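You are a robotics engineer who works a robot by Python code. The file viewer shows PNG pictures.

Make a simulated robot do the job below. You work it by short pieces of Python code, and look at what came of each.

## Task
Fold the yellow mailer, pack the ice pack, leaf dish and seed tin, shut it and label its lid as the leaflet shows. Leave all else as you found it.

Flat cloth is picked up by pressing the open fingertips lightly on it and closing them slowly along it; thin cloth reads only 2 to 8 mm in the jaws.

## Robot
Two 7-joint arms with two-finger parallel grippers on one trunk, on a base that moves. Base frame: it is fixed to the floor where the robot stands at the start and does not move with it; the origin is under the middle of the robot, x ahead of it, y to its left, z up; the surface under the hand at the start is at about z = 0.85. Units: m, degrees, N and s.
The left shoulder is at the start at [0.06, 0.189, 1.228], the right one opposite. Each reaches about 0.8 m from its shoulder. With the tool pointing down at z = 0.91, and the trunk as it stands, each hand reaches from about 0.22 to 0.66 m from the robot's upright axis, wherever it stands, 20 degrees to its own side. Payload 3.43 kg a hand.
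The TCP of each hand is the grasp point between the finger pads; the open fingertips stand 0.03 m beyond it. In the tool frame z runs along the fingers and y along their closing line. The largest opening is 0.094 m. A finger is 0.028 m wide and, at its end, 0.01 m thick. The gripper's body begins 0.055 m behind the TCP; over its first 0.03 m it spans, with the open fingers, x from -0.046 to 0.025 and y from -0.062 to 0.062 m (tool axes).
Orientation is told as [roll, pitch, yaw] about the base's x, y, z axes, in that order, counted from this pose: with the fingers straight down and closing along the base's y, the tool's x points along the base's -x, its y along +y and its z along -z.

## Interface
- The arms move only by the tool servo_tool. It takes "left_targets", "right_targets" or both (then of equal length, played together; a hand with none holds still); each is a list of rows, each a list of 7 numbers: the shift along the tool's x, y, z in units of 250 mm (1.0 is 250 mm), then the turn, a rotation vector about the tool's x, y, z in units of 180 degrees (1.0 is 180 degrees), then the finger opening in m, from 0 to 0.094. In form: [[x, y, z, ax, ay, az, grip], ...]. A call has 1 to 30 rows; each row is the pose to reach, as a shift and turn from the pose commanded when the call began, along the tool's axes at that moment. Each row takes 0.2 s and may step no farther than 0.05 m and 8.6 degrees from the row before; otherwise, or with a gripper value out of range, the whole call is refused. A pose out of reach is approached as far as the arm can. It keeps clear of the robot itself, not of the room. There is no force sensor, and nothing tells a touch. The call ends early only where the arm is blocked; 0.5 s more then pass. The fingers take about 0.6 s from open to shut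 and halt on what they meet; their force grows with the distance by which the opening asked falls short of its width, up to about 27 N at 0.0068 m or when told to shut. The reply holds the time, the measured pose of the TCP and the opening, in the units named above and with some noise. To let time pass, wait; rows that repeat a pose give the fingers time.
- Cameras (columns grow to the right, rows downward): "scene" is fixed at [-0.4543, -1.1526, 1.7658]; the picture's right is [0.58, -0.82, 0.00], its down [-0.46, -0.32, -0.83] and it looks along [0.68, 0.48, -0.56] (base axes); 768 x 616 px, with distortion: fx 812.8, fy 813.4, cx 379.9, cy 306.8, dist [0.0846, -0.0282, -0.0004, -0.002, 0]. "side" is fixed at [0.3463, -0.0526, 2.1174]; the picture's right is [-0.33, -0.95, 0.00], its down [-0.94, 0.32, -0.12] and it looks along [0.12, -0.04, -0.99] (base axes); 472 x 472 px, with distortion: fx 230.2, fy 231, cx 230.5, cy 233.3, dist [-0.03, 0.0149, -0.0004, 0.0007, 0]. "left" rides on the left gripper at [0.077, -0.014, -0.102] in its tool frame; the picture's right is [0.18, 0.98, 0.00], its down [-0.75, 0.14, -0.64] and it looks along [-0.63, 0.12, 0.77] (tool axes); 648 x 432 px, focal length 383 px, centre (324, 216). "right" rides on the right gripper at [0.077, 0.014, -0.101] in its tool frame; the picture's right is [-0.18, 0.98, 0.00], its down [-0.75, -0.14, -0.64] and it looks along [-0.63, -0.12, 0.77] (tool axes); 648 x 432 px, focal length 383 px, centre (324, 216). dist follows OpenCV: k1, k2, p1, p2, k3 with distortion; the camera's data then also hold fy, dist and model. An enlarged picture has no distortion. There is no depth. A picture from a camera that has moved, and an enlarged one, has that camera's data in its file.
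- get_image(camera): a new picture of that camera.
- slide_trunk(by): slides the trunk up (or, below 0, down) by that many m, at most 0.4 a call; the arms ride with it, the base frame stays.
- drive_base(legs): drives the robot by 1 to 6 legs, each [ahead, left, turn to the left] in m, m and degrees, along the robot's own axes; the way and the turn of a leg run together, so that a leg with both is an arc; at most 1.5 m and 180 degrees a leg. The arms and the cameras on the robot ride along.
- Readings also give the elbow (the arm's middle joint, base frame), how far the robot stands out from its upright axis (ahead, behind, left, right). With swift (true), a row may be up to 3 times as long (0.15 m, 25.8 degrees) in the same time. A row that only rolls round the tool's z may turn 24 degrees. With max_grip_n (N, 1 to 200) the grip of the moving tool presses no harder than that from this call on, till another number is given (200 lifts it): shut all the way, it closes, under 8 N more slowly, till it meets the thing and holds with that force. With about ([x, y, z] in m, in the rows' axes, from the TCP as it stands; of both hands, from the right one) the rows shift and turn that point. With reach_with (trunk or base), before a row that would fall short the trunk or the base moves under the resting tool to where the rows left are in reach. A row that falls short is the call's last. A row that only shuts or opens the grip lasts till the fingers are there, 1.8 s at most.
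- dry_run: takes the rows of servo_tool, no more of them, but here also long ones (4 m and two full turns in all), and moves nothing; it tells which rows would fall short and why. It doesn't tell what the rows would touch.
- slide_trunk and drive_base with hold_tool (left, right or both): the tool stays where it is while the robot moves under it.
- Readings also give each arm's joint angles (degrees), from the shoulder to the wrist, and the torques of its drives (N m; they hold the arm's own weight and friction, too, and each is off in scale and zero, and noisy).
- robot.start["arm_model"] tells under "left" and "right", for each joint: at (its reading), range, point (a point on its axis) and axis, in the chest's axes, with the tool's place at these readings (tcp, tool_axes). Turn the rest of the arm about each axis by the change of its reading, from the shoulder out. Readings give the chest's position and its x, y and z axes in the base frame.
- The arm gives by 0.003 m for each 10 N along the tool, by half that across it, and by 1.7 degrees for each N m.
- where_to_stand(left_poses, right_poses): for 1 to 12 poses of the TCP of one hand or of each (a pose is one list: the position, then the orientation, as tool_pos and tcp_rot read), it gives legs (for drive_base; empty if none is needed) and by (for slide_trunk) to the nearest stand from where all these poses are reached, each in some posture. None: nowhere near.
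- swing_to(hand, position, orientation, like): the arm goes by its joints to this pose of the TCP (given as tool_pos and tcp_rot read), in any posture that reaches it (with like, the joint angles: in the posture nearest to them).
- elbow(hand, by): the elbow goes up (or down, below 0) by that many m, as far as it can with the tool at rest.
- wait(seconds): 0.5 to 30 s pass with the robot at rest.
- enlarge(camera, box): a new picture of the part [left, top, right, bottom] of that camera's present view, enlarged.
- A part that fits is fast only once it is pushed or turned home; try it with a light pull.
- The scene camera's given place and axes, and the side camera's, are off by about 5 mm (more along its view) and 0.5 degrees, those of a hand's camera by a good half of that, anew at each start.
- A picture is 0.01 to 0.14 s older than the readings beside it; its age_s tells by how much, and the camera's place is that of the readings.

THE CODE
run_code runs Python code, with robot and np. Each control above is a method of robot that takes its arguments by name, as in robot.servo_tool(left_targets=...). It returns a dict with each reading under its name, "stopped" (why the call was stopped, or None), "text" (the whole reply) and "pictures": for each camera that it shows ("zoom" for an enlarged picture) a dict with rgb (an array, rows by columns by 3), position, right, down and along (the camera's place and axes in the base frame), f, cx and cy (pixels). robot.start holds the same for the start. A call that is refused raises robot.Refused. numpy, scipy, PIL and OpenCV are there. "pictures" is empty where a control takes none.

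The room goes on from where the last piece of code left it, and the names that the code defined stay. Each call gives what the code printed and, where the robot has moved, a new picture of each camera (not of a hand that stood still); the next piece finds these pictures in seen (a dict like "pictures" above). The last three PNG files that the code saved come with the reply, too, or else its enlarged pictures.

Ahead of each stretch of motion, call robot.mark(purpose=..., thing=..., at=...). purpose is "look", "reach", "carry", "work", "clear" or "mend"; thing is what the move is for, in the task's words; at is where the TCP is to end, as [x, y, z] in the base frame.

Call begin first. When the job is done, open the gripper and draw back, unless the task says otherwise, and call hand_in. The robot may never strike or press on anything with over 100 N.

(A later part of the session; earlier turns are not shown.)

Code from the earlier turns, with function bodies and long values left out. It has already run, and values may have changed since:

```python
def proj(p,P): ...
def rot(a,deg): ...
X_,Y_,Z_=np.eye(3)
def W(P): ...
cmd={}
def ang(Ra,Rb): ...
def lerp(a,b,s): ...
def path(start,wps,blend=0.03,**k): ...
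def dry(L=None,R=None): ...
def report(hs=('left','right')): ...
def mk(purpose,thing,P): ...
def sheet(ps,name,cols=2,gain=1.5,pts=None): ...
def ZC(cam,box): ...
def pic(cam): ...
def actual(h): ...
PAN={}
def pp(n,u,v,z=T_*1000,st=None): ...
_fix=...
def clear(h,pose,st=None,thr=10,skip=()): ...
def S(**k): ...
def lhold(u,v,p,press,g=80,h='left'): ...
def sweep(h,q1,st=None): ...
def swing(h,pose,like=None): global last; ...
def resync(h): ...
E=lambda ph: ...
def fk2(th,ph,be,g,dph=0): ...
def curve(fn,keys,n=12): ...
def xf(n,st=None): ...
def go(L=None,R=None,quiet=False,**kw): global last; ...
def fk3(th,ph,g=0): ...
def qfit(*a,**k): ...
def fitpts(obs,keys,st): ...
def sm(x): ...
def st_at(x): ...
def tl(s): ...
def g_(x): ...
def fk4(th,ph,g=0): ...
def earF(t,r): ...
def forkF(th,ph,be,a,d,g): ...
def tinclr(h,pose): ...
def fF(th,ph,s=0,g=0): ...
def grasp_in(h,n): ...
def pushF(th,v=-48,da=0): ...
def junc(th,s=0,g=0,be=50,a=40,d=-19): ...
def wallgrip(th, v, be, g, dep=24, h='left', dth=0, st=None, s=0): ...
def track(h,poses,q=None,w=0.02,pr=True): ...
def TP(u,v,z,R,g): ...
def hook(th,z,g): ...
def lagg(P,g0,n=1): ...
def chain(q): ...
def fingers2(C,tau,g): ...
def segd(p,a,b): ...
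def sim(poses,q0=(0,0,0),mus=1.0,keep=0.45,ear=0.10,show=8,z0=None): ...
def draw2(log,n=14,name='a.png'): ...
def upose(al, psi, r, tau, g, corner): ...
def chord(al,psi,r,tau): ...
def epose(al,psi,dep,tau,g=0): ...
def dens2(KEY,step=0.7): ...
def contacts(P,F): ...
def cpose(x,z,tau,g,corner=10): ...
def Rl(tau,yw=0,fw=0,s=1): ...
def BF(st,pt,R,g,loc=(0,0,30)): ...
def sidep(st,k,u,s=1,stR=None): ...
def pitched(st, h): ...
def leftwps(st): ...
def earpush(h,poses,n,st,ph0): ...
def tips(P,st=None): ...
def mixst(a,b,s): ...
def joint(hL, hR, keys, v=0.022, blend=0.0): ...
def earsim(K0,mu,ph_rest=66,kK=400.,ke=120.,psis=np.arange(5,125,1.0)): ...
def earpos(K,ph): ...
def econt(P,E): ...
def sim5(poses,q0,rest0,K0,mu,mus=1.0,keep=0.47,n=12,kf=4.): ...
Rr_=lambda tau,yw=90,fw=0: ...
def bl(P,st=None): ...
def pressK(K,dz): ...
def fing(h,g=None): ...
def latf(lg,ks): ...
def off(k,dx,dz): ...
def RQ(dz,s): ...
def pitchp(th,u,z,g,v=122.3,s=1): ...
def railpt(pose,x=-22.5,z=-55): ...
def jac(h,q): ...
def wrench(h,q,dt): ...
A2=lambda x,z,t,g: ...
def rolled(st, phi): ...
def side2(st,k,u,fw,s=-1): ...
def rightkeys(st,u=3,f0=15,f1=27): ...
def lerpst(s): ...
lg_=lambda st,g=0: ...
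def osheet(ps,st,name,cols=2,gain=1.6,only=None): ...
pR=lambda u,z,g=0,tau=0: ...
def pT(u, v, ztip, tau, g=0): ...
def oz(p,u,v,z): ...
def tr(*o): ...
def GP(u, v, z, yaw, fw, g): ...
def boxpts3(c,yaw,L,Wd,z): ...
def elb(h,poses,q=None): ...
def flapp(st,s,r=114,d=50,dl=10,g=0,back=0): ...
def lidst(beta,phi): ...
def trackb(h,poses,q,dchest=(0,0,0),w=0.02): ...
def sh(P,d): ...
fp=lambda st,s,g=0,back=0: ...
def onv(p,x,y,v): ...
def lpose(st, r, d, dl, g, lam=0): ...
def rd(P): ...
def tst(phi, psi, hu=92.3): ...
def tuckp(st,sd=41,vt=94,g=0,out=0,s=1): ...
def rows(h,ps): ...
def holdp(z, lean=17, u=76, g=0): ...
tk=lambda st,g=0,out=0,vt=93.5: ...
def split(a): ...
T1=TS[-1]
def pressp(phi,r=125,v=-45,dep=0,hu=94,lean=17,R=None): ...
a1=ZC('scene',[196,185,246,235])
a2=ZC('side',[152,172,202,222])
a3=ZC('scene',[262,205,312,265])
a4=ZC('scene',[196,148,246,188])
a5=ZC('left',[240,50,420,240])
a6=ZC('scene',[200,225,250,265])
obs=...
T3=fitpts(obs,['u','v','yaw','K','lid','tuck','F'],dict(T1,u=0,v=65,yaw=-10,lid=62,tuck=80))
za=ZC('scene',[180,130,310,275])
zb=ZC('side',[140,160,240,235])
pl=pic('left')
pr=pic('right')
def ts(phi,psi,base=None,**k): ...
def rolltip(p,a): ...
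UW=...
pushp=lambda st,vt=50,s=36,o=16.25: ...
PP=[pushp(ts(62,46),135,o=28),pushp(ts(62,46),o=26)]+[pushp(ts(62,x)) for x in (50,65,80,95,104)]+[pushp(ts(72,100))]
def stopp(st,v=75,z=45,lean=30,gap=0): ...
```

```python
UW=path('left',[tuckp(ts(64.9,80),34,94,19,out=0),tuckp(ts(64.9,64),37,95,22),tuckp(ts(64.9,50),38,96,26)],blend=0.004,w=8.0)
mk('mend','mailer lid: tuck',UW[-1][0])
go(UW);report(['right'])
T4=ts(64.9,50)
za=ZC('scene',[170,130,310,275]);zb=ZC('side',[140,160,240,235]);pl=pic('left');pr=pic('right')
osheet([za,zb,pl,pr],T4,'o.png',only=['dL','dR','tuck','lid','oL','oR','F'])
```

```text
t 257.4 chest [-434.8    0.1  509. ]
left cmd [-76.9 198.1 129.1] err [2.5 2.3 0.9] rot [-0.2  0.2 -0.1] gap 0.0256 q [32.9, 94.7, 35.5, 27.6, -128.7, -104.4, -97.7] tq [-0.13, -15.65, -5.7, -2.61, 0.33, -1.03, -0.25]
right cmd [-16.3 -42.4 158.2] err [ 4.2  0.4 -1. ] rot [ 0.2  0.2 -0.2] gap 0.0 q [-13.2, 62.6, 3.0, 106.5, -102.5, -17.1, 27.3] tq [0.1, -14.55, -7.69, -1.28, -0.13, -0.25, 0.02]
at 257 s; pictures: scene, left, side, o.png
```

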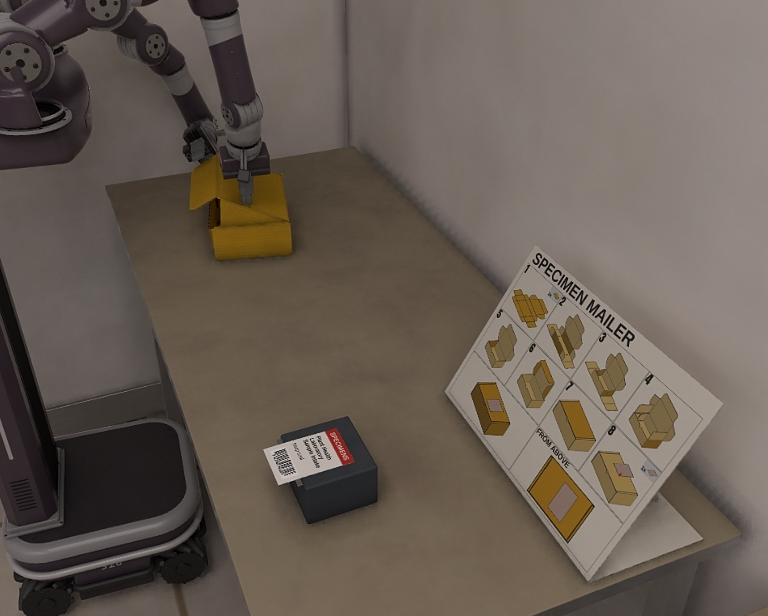

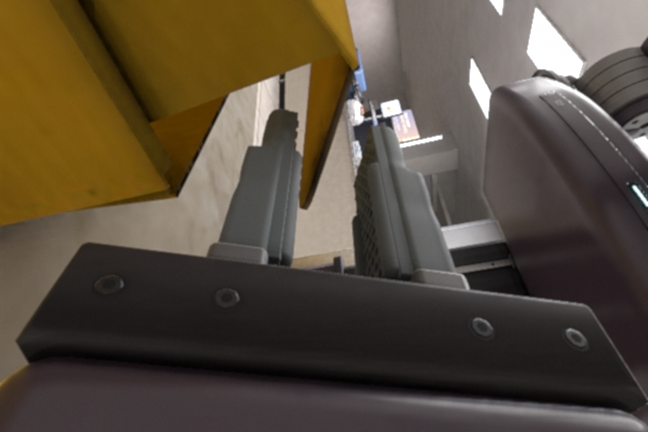

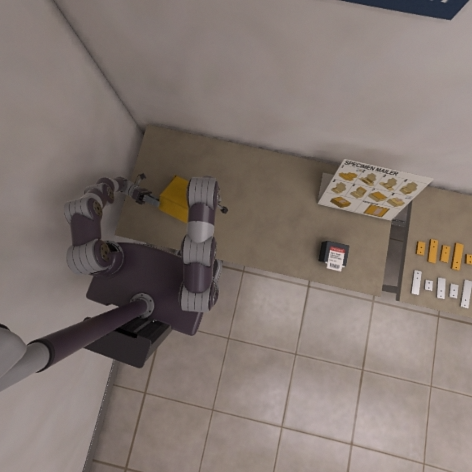

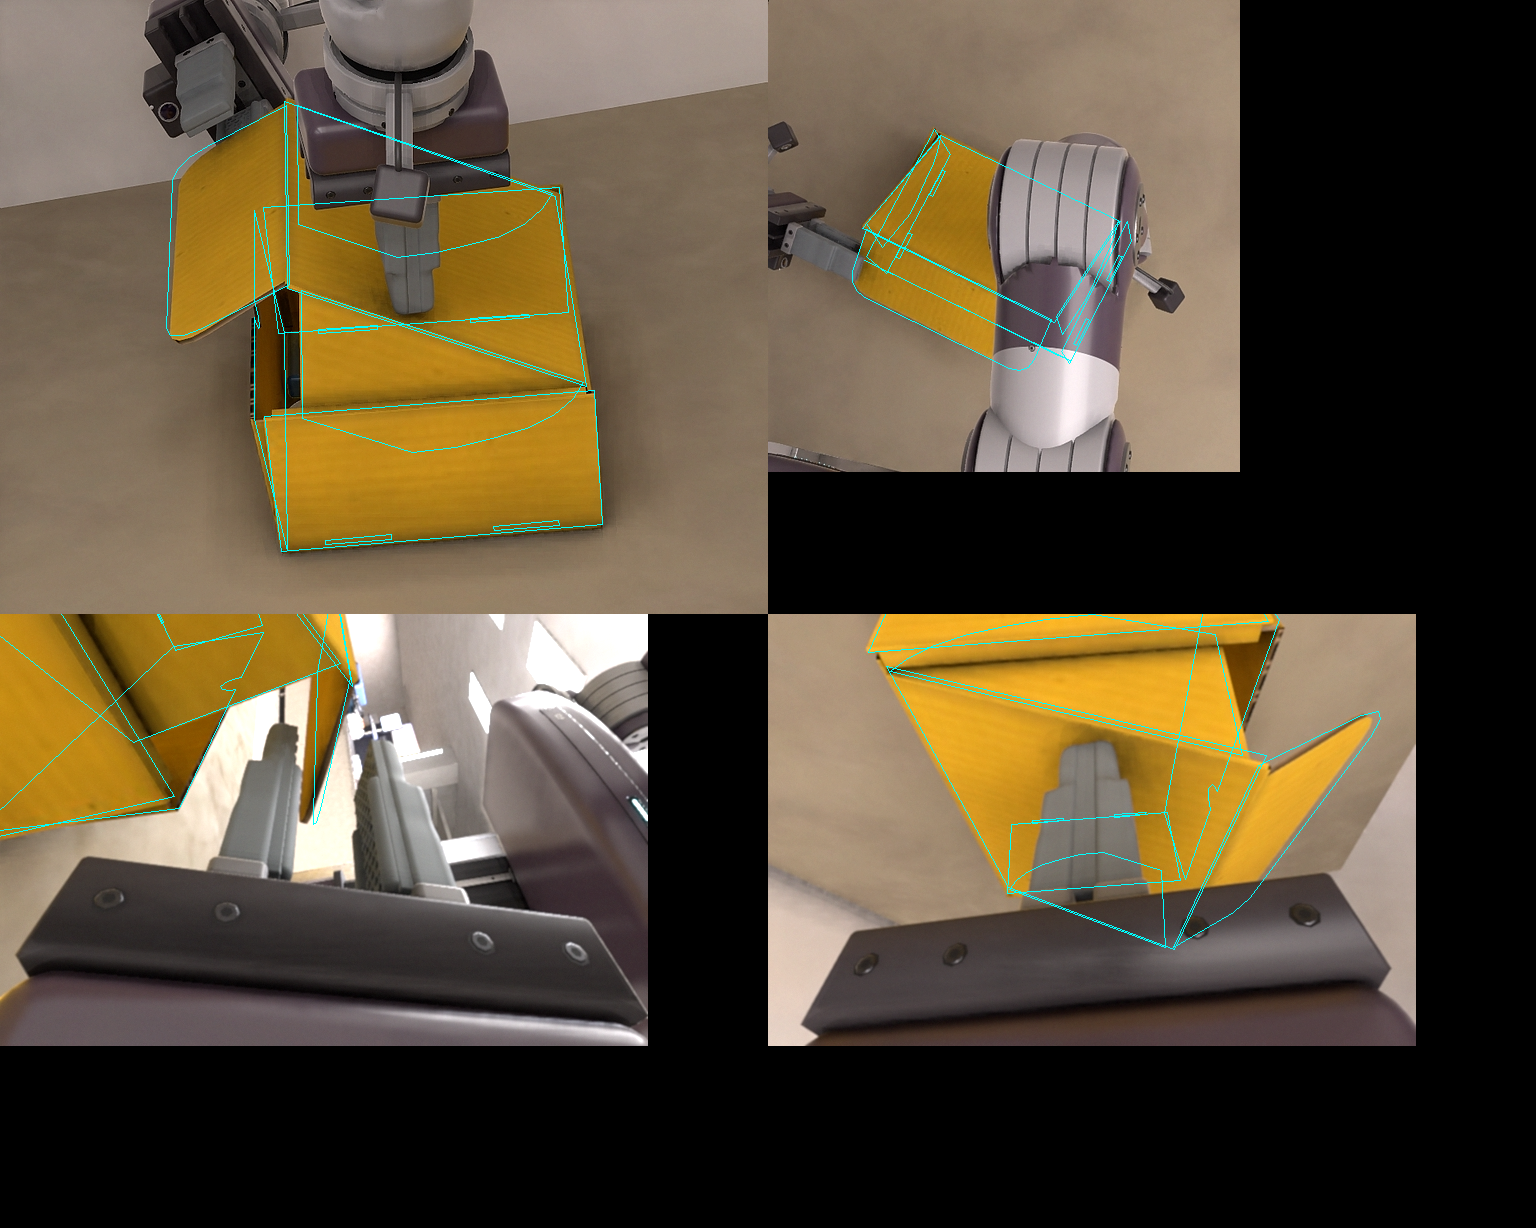

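```python
sp=stopp(T3,v=72,z=47,lean=22,gap=2.5)
r0=cmd['right']
PR=path('right',[(r0[0]+[0.012,0,0.035],r0[1],0),stopp(T3,v=50,z=135,lean=22,gap=10),stopp(T3,v=72,z=90,lean=22,gap=9),sp],blend=0.025,v=0.038)
for p in PR:
    c=clear('right',p,ts(58,55),thr=7)
    if c: print(tips([p],T3),c)
l0=cmd['left']
lift=lambda phi,psi,o:tuckp(ts(phi,psi),38,96,26,out=o)
PL=[l0,l0,lift(64.5,54,8),lift(62,53,11.5),lift(59,53,11.5),lift(57,53,11.5),lift(57,54,4),lift(57.5,55,0)]
print(len(PR),len(PL));assert dry(PL,PR)
mk('mend','mailer lid',PL[-1][0])
go(PL,PR)
T4=ts(57.5,55)
za=ZC('scene',[170,120,310,275]);zb=ZC('side',[140,160,240,235]);pl=pic('left');pr=pic('right')
osheet([za,zb,pl,pr],T4,'o.png',only=['dL','dR','tuck','lid','oL','oR','F','K'])
```

```text
[(101, 72, 47, 0)] ['f+/K 5', 'f+/lid 5']
9 8
dry 9 rows: every row is in reach
t 260.1 chest [-434.1    1.6  508.9]
left cmd [-67.9 196.8 148.5] err [2.9 1.8 0.6] rot [ 0.1  0.3 -0.3] gap 0.0261 q [31.8, 89.0, 38.0, 30.9, -127.9, -103.7, -95.1] tq [-0.31, -15.1, -6.14, -2.77, 0.25, -0.91, -0.19]
right cmd [111.8 106.7  74.2] err [ 3.  -0.3 -0.8] rot [-0.4  0.2 -0.2] gap 0.0 q [-24.4, 103.7, -13.2, 45.5, -148.0, -36.4, 97.7] tq [0.56, -18.3, -10.38, -4.26, 0.05, 0.08, 0.03]
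at 260 s; pictures: scene, right, left, side, o.png
```

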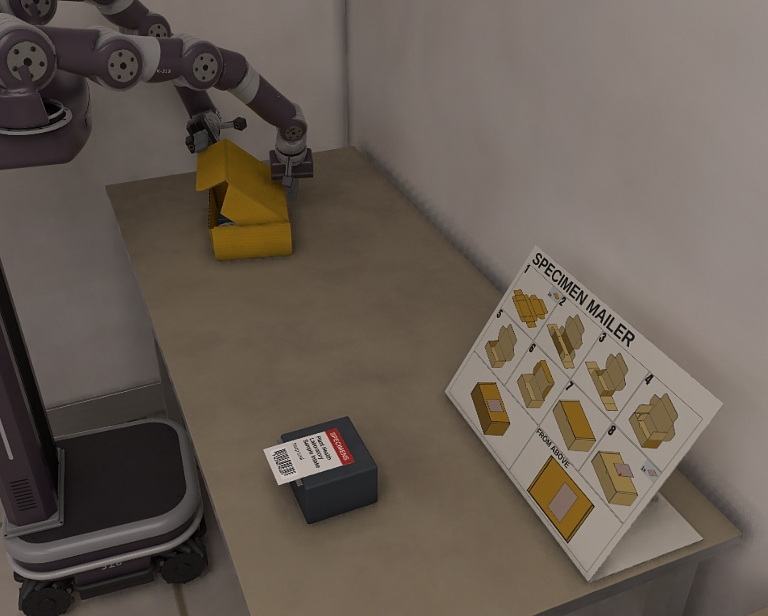

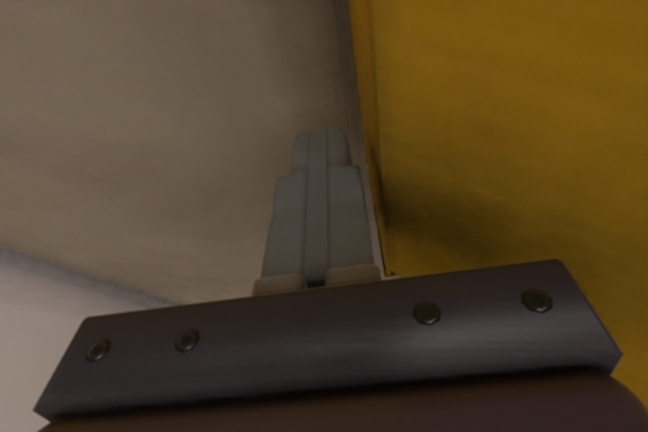

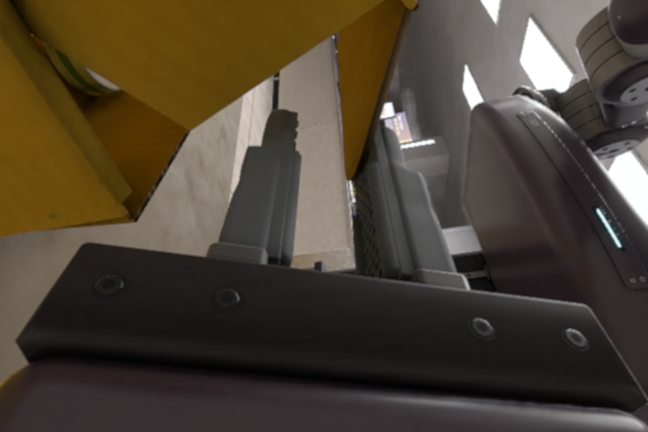

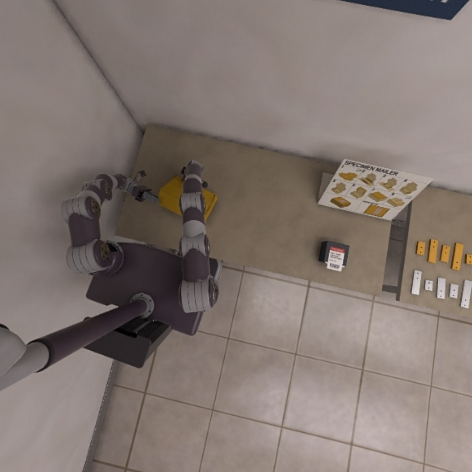

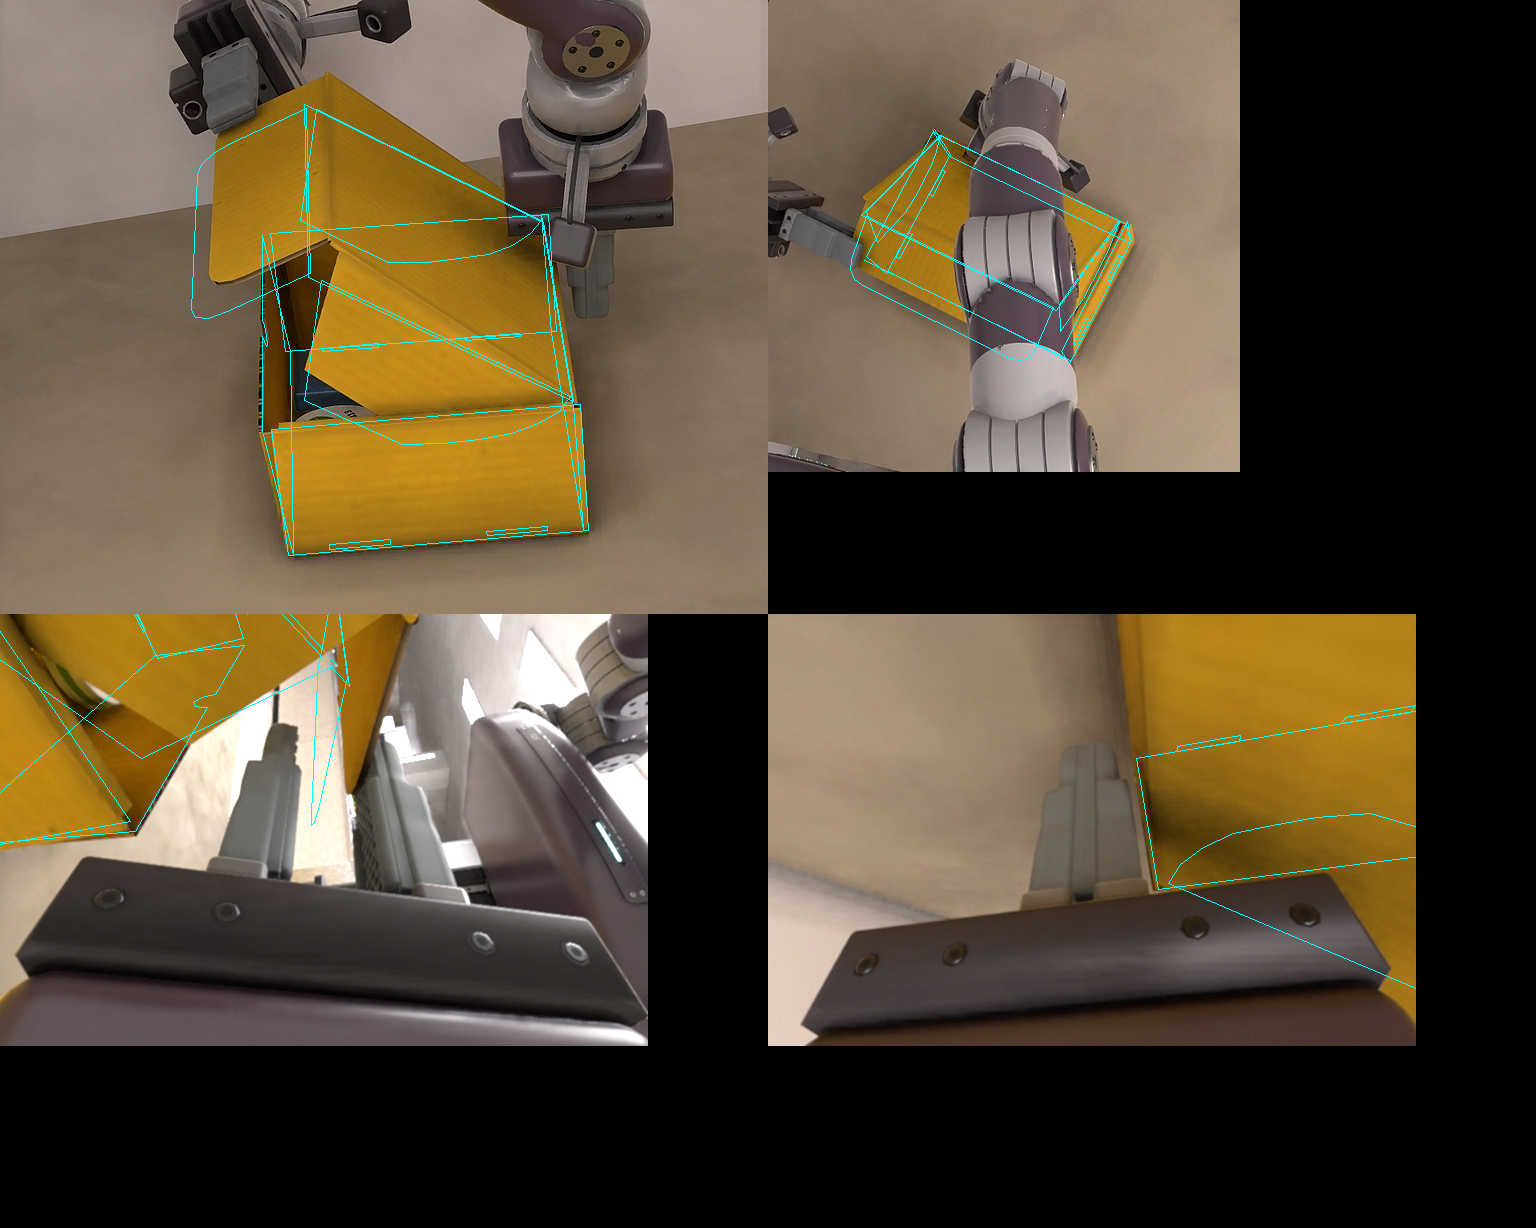

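```python
a1=ZC('scene',[190,160,240,200]);a2=ZC('side',[148,180,188,220]);a3=ZC('scene',[185,118,235,158]);a5=ZC('left',[300,0,480,230]);a6=ZC('right',[330,130,450,290])
sheet([a1,a2,a3,a5,a6],'o2.png',gain=1.9)
```

```text
at 260 s; pictures: o2.png
```

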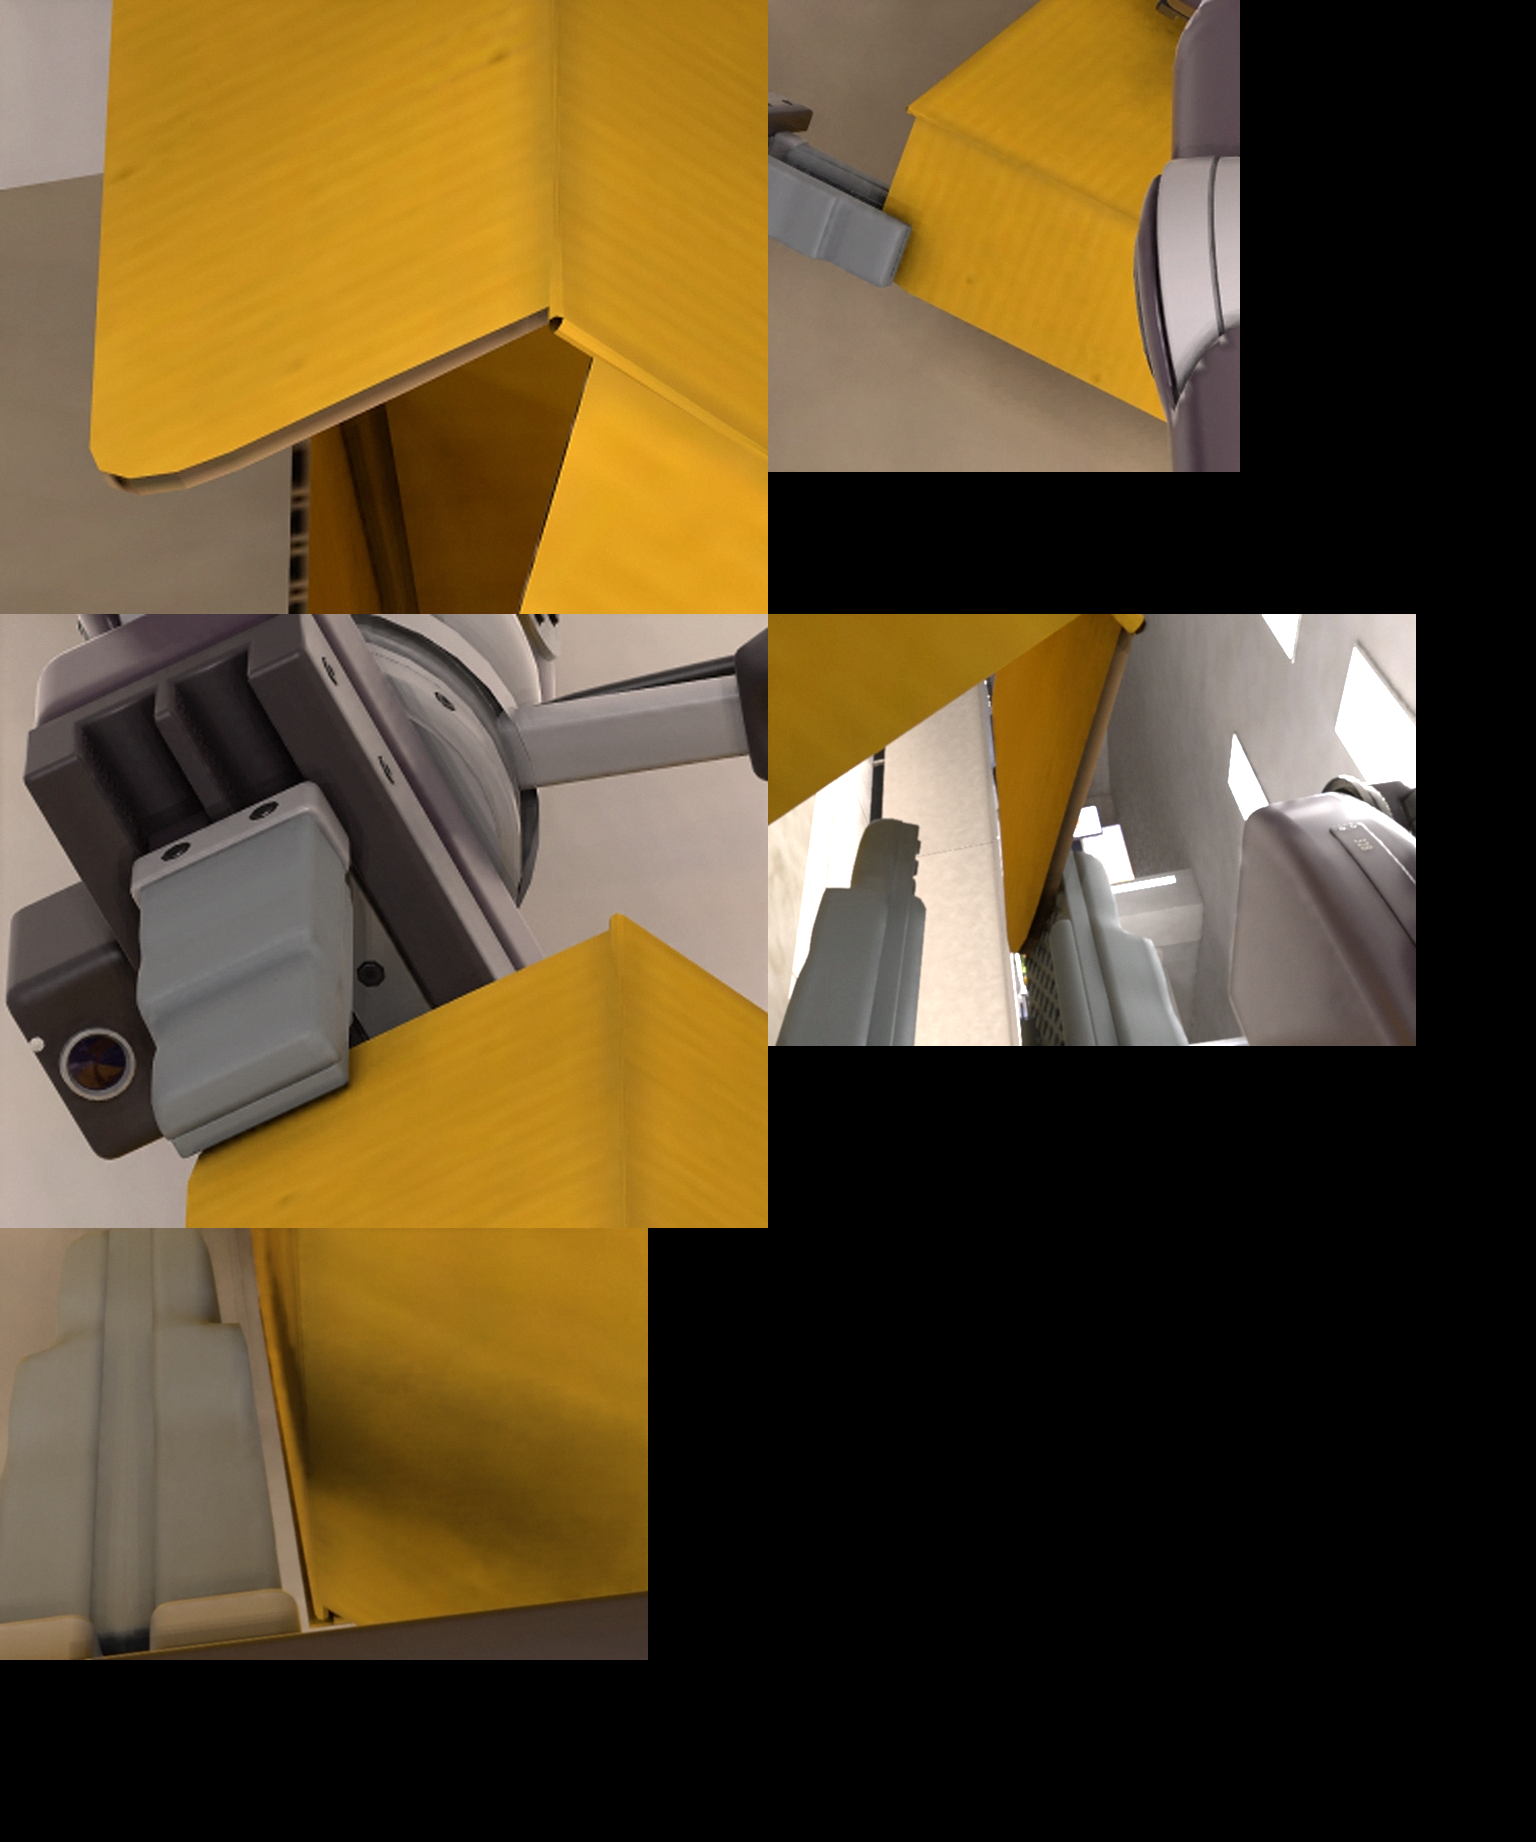

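```python
b1=ZC('scene',[140,130,400,340]);b2=ZC('side',[170,150,300,280]);b3=pic('left');b4=pic('right')
sheet([b1,b2,b3,b4],'s1.png',gain=1.3)
st=ts(49,55)
osheet([b1,b2,b3,b4],st,'s2.png',gain=1.3)
print(PAN)
```

```text
{'floor': (None, None, None, [(-80.3, -123.5), (80.3, -123.5), (80.3, 123.5), (-80.3, 123.5)]), 'F': ('floor', (-80.3, 0), (0, 1), [(-80.3, -122), (-158.2, -122), (-158.2, -10), (-155, -10), (-150, -7), (-147, 0), (-150, 7), (-155, 10), (-158.2, 10), (-158.2, 122), (-80.3, 122)]), 'K': ('floor', (80.3, 0), (0, -1), [(80.3, -122), (158.2, -122), (158.2, 122), (80.3, 122)]), 'lid': ('K', (158.2, 0), (0, -1), [(158.2, -114.5), (316, -114.5), (316, 114.5), (158.2, 114.5)]), 'tuck': ('lid', (316, 0), (0, -1), [(316, -109.5), (365, -109.5), (376, -106.5), (383.5, -99), (386.3, -88), (386.3, 88), (383.5, 99), (376, 106.5), (365, 109.5), (316, 109.5)]), 'eKL': ('K', (0, 122), (1, 0), [(84, 122), (84, 195), (87.5, 199), (139.5, 199), (151.5, 174), (155.8, 122)]), 'eFL': ('F', (0, 122), (1, 0), [(-84, 122), (-84, 195), (-87.5, 199), (-139.5, 199), (-151.5, 174), (-155.8, 122)]), 'dL': ('lid', (0, 114.5), (1, 0), [(160.5, 114.5), (162, 125), (168, 137), (178, 149), (192, 160), (208, 171), (227.5, 181.6), (285.3, 181.6), (309, 114.5)]), 'oL': ('floor', (0, 123.5), (1, 0), [(-82.2, 123.5), (-82.2, 202), (82.2, 202), (82.2, 123.5)]), 'sL': ('oL', (0, 202), (1, 0), [(-78.5, 202), (-78.5, 208.5), (78.5, 208.5), (78.5, 202)]), 'iL': ('sL', (0, 208.5), (1, 0), [(-78.3, 208.5), (-75.3, 283.3), (-59, 283.3), (-57, 287), (-29, 287), (-27, 283.3), (27, 283.3), (29, 287), (57, 287), (59, 283.3), (75.3, 283.3), (78.3, 208.5)]), 'eKR': ('K', (0, -122), (-1, 0), [(84, -122), (84, -195), (87.5, -199), (139.5, -199), (151.5, -174), (155.8, -122)]), 'eFR': ('F', (0, -122), (-1,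 0), [(-84, -122), (-84, -195), (-87.5, -199), (-139.5, -199), (-151.5, -174), (-155.8, -122)]), 'dR': ('lid', (0, -114.5), (-1, 0), [(160.5, -114.5), (162, -125), (168, -137), (178, -149), (192, -160), (208, -171), (227.5, -181.6), (285.3, -181.6), (309, -114.5)]), 'oR': ('floor', (0, -123.5), (-1, 0), [(-82.2, -123.5), (-82.2, -202), (82.2, -202), (82.2, -123.5)]), 'sR': ('oR', (0, -202), (-1, 0), [(-78.5, -202), (-78.5, -208.5), (78.5, -208.5), (78.5, -202)]), 'iR': ('sR', (0, -208.5), (-1, 0), [(-78.3, -208.5), (-75.3, -283.3), (-59, -283.3), (-57, -287), (-29, -287), (-27, -283.3), (27, -283.3), (29, -287), (57, -287), (59, -283.3), (75.3, -283.3), (78.3, -208.5)])}
at 260 s; pictures: s1.png, s2.png
```

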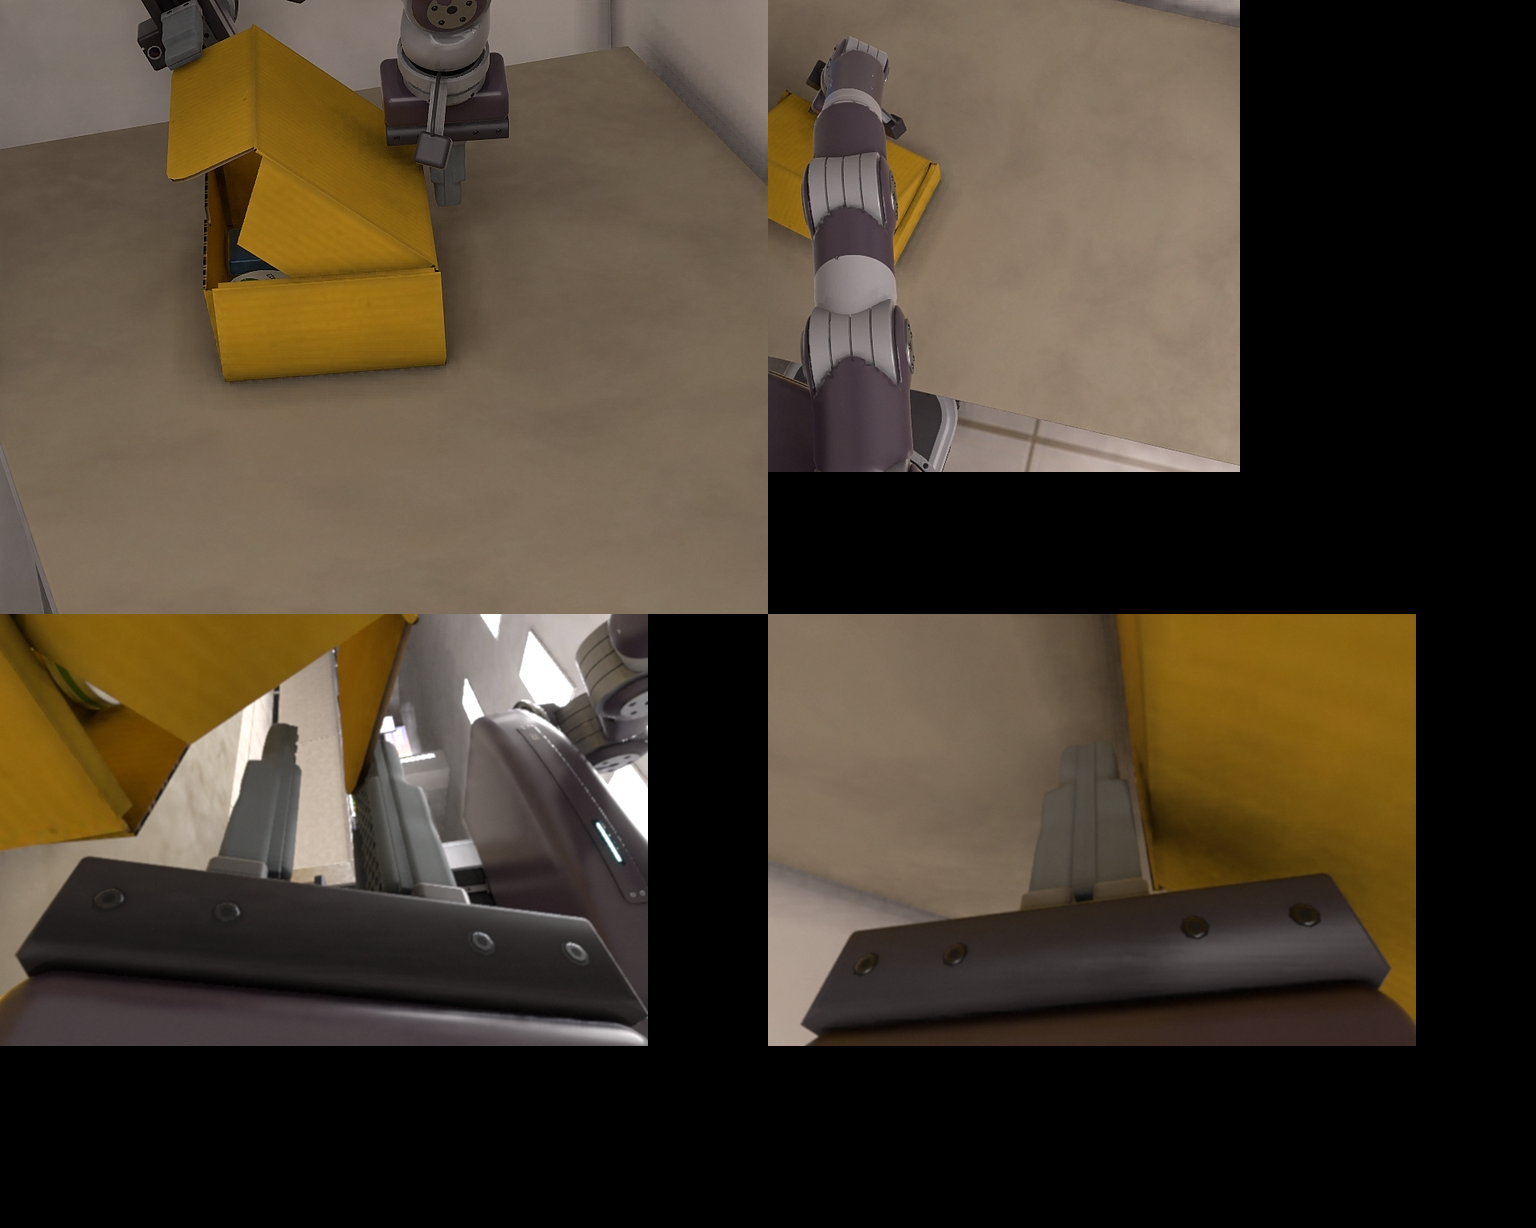

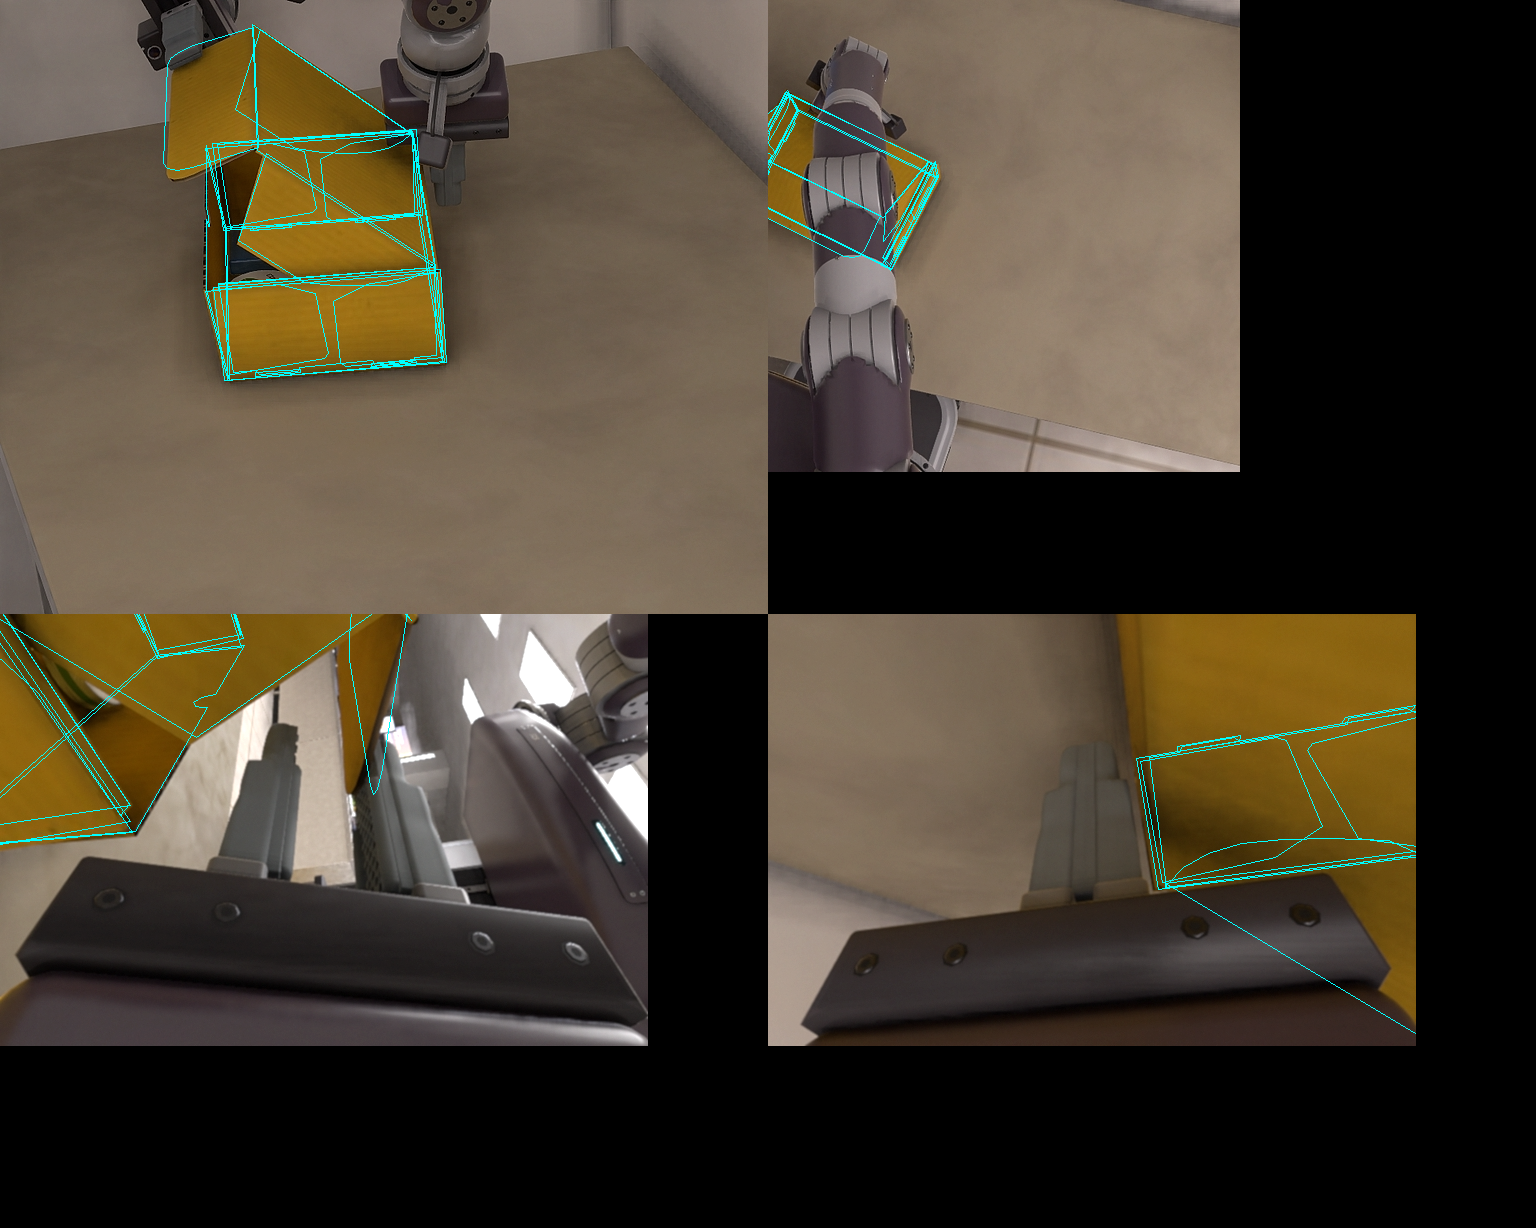

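```python
c1=ZC('left',[270,0,480,230]);c2=ZC('scene',[175,130,265,210]);c3=ZC('scene',[185,165,275,245])
sheet([c1,c2,c3,b1],'s1.png',gain=1.5)
print([p['rgb'].shape for p in (c1,c2,c3,b1)])
```

```text
[(432, 648, 3), (614, 768, 3), (614, 768, 3), (614, 768, 3)]
at 260 s; pictures: s1.png
```

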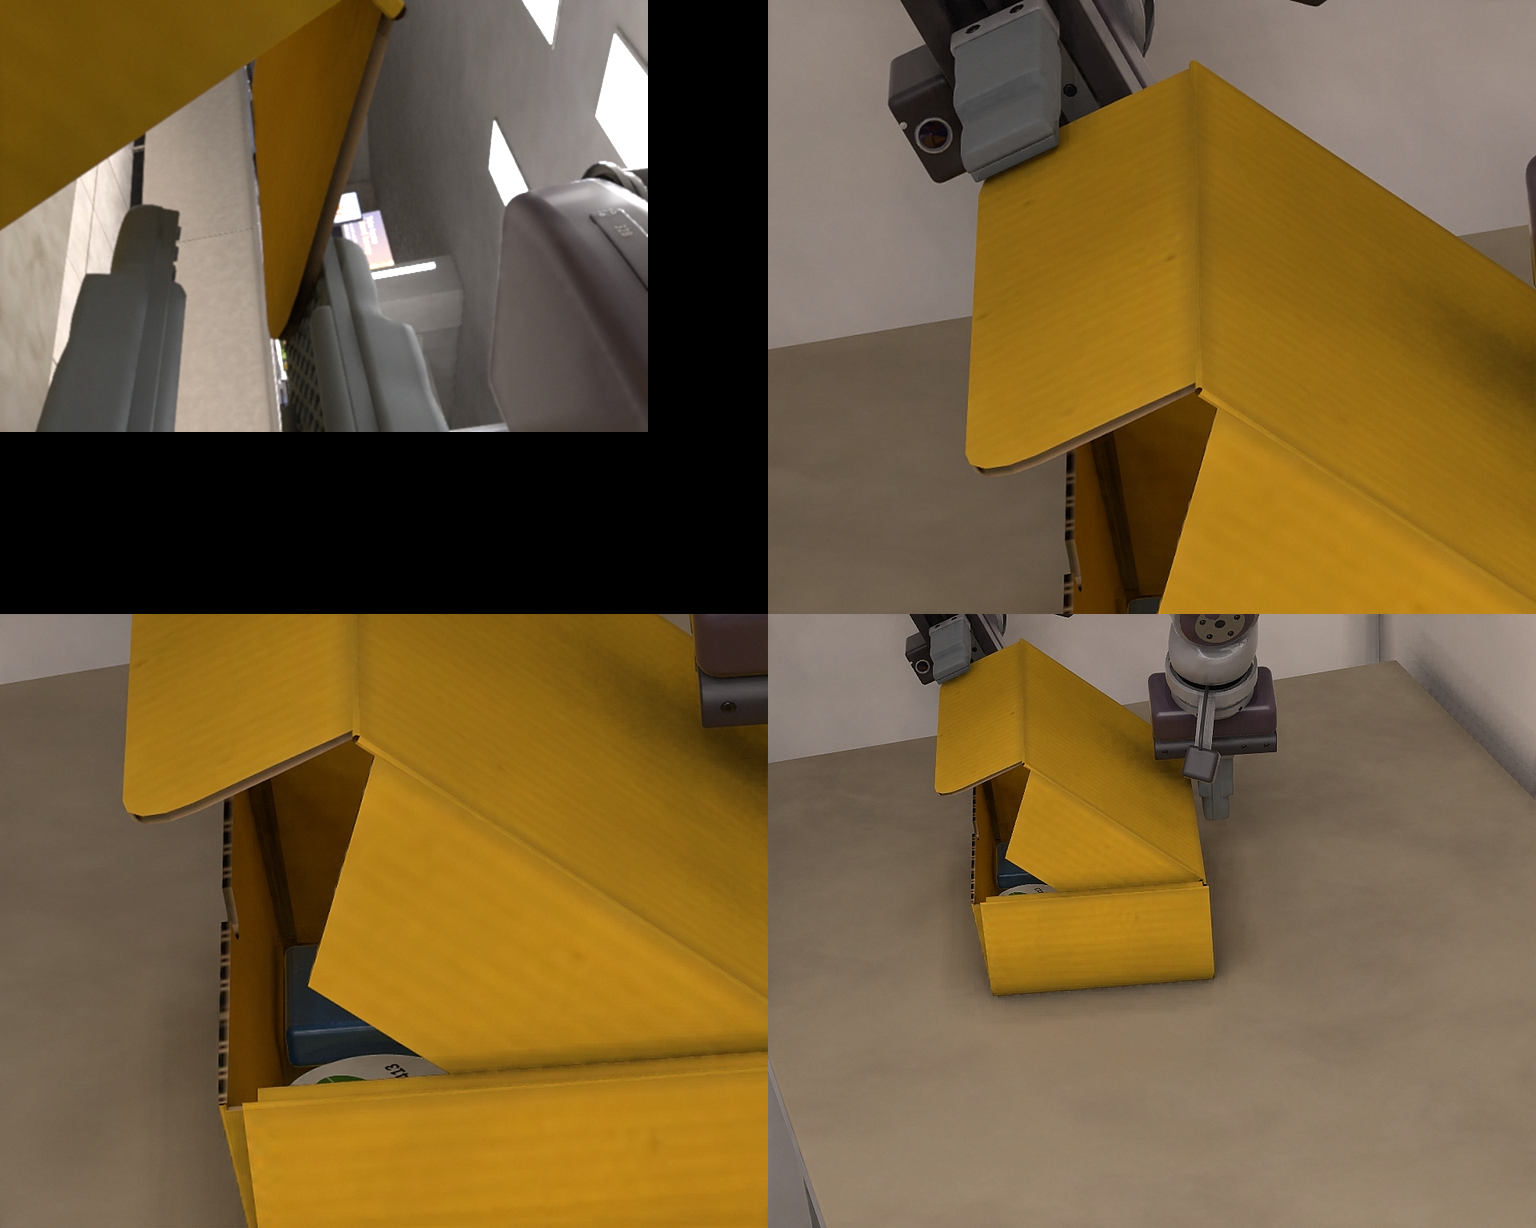

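```python
obs=[(c2,(1193-768,65),'lid',(316.8,114.5,1.25)),(c2,(1199-768,391),'lid',(316.8,-114.5,1.25)),(c3,(356,738-614),'lid',(316.8,-114.5,1.25)),
(c1,(398,8),'lid',(316.8,114.5,1.25)),(c3,(310,986-614),'dR',(285.3,-181.6,0)),
(c2,(1000-768,472),'tuck',(365,-109.5,1.25)),(c2,(966-768,455),'tuck',(386.3,-88,0))]
s_=fitpts(obs[:5],['lid'],ts(49,60))
for p,px,n,uv in obs: print(np.round(proj(p,W(pp(n,*uv,st=s_)))[0]-px,1))
ims=[]
osheet([c1,c2,c3],ts(49,62),'s2.png',gain=1.4,only=['lid','tuck','dR','F'])
```

```text
{'lid': 48.9} rms 3.3
[-4.6 -4.7]
[ 2.6 -1.7]
[ 2.4 -1.5]
[0.7 5.9]
[ 2.1 -3.3]
[ 36.1 -21.7]
[ -3.6 -14. ]
at 260 s; pictures: s2.png
```

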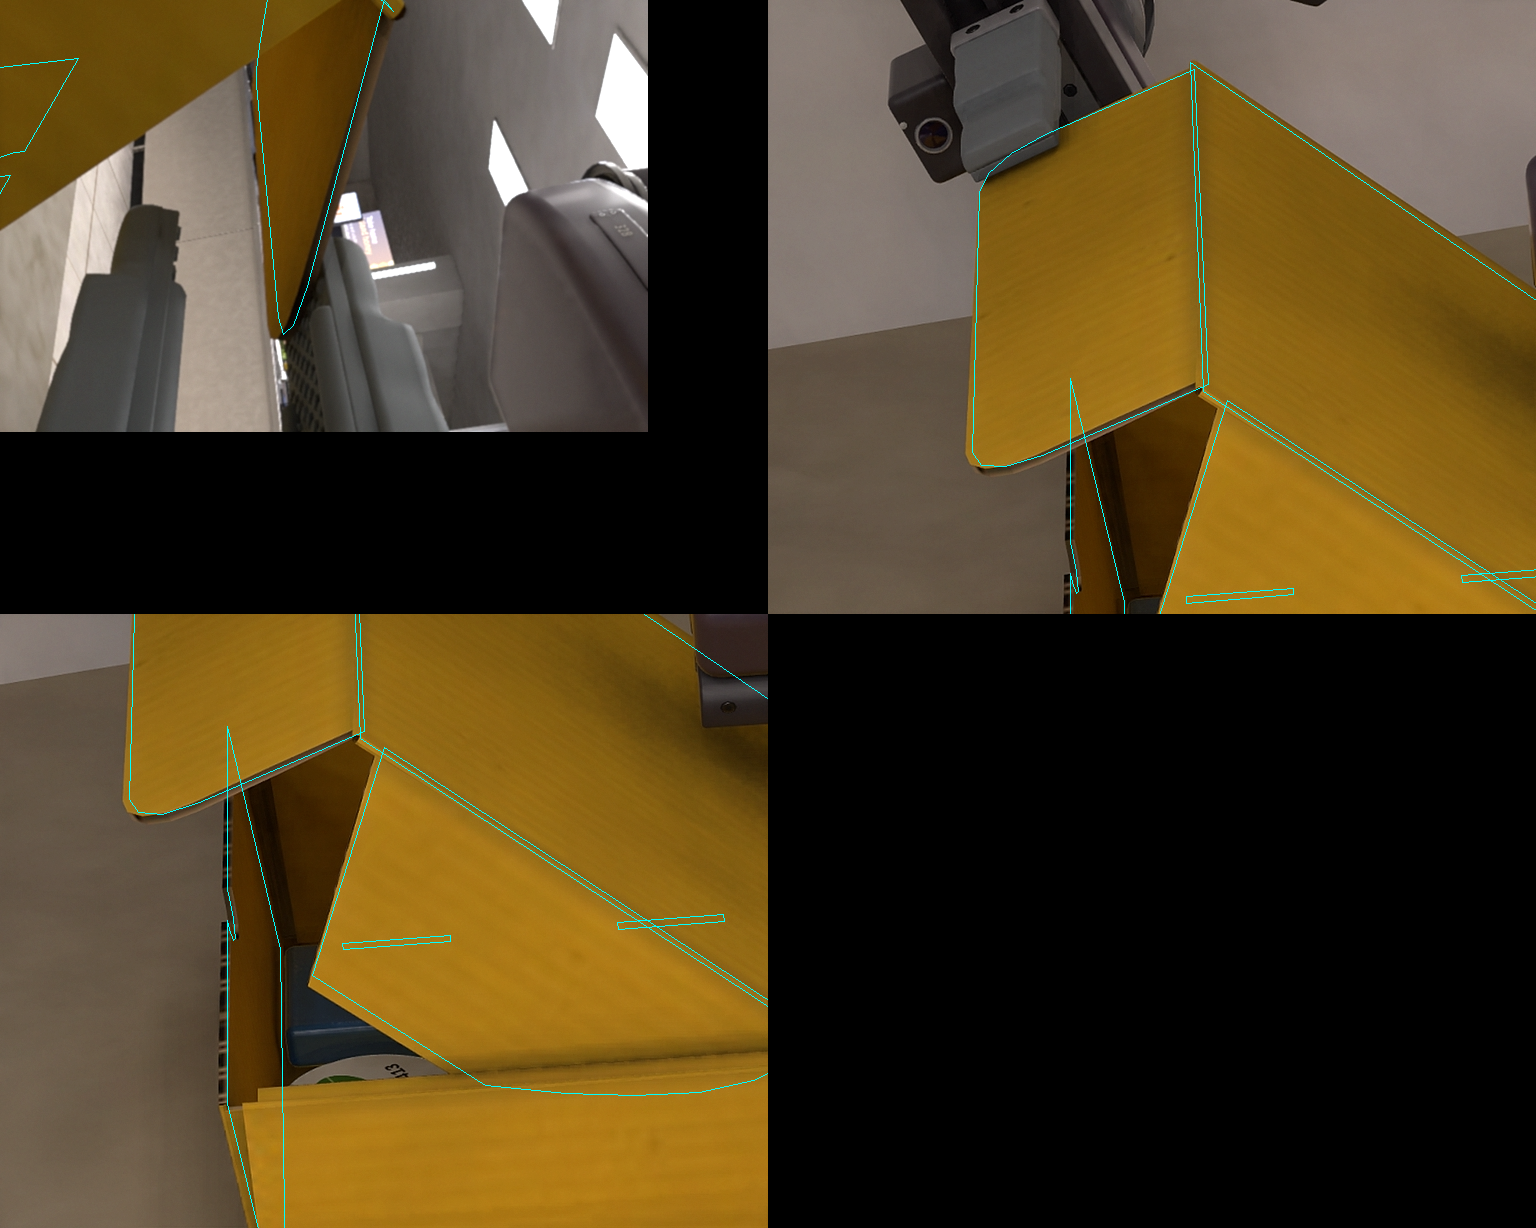

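```python
PR=actual('right');PL=actual('left')
print('R act-cmd',np.round((PR-cmd['right'][0])*1000,1),'L act-cmd',np.round((PL-cmd['left'][0])*1000,1))
print({k:(np.round(v.min(0)),np.round(v.max(0))) for k,v in _fix['right'].items()})
dR=PR-cmd['right'][0];dL=PL-cmd['left'][0]
for z,gap in ((47,2.5),(43,0),(40,-1)):
    p=stopp(T3,v=84,z=z,lean=22,gap=gap);pa=(p[0]+dR,p[1],0)
    print(z,gap,[(phi,clear('right',pa,ts(phi,55),8)) for phi in (50,47,44,41,38)])
tg=tuckp(ts(44,55),50,96,56,0)
for phi,psi in ((49.3,60),(47,55),(44,55),(41,55),(38,55)):
    print(phi,psi,clear('left',(tg[0]+dL,tg[1],tg[2]),ts(phi,psi),25))
print(np.round(tg[0]*1000,1))
track('left',[tg])
```

```text
R act-cmd [ 1.5 -0.3 -0.8] L act-cmd [1.4 1.2 0.8]
{'body': (array([ -46.,  -50., -105.]), array([ 25.,  50., -55.])), 'wrist': (array([ -48.,  -48., -245.]), array([  48.,   48., -108.])), 'cam': (array([  35.,   -8., -130.]), array([ 97.,  30., -88.]))}
47 2.5 [(50, ['f+/K 6', 'f+/lid 7']), (47, ['body/lid 8', 'f+/K 6', 'f+/lid 7']), (44, ['body/lid 5', 'f+/K 6', 'f+/lid 7']), (41, ['body/lid 3', 'f+/K 6', 'f+/lid 7']), (38, ['body/lid 0', 'f+/K 6', 'f+/lid 7'])]
43 0 [(50, ['body/lid 5', 'f+/K 4', 'f+/lid 4']), (47, ['body/lid 3', 'f+/K 4', 'f+/lid 4']), (44, ['body/lid 1', 'f+/K 4', 'f+/lid 4']), (41, ['body/lid 0', 'f+/K 4', 'f+/lid 4']), (38, ['body/lid 0', 'f+/K 4', 'f+/lid 4'])]
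40 -1 [(50, ['body/lid 2', 'f+/K 3', 'f+/lid 3']), (47, ['body/lid 0', 'f+/K 3', 'f+/lid 3']), (44, ['body/lid 0', 'f+/K 3', 'f+/lid 3']), (41, ['body/lid 0', 'f+/K 3', 'f+/lid 3']), (38, ['body/lid 0', 'f+/K 3', 'f+/lid 3'])]
49.3 60 ['f-/tuck 8', 'f-/dL 12']
47 55 ['f-/tuck 18', 'f-/dL 12']
44 55 ['f-/dL 12']
41 55 ['f+/tuck 19', 'f-/dL 12']
38 55 ['f+/tuck 12', 'f-/dL 11']
[-58.8 195.6 184.1]
[  31   80   41   39 -127 -103  -83] 0.0
at 260 s; pictures: none, as the robot has not moved
```

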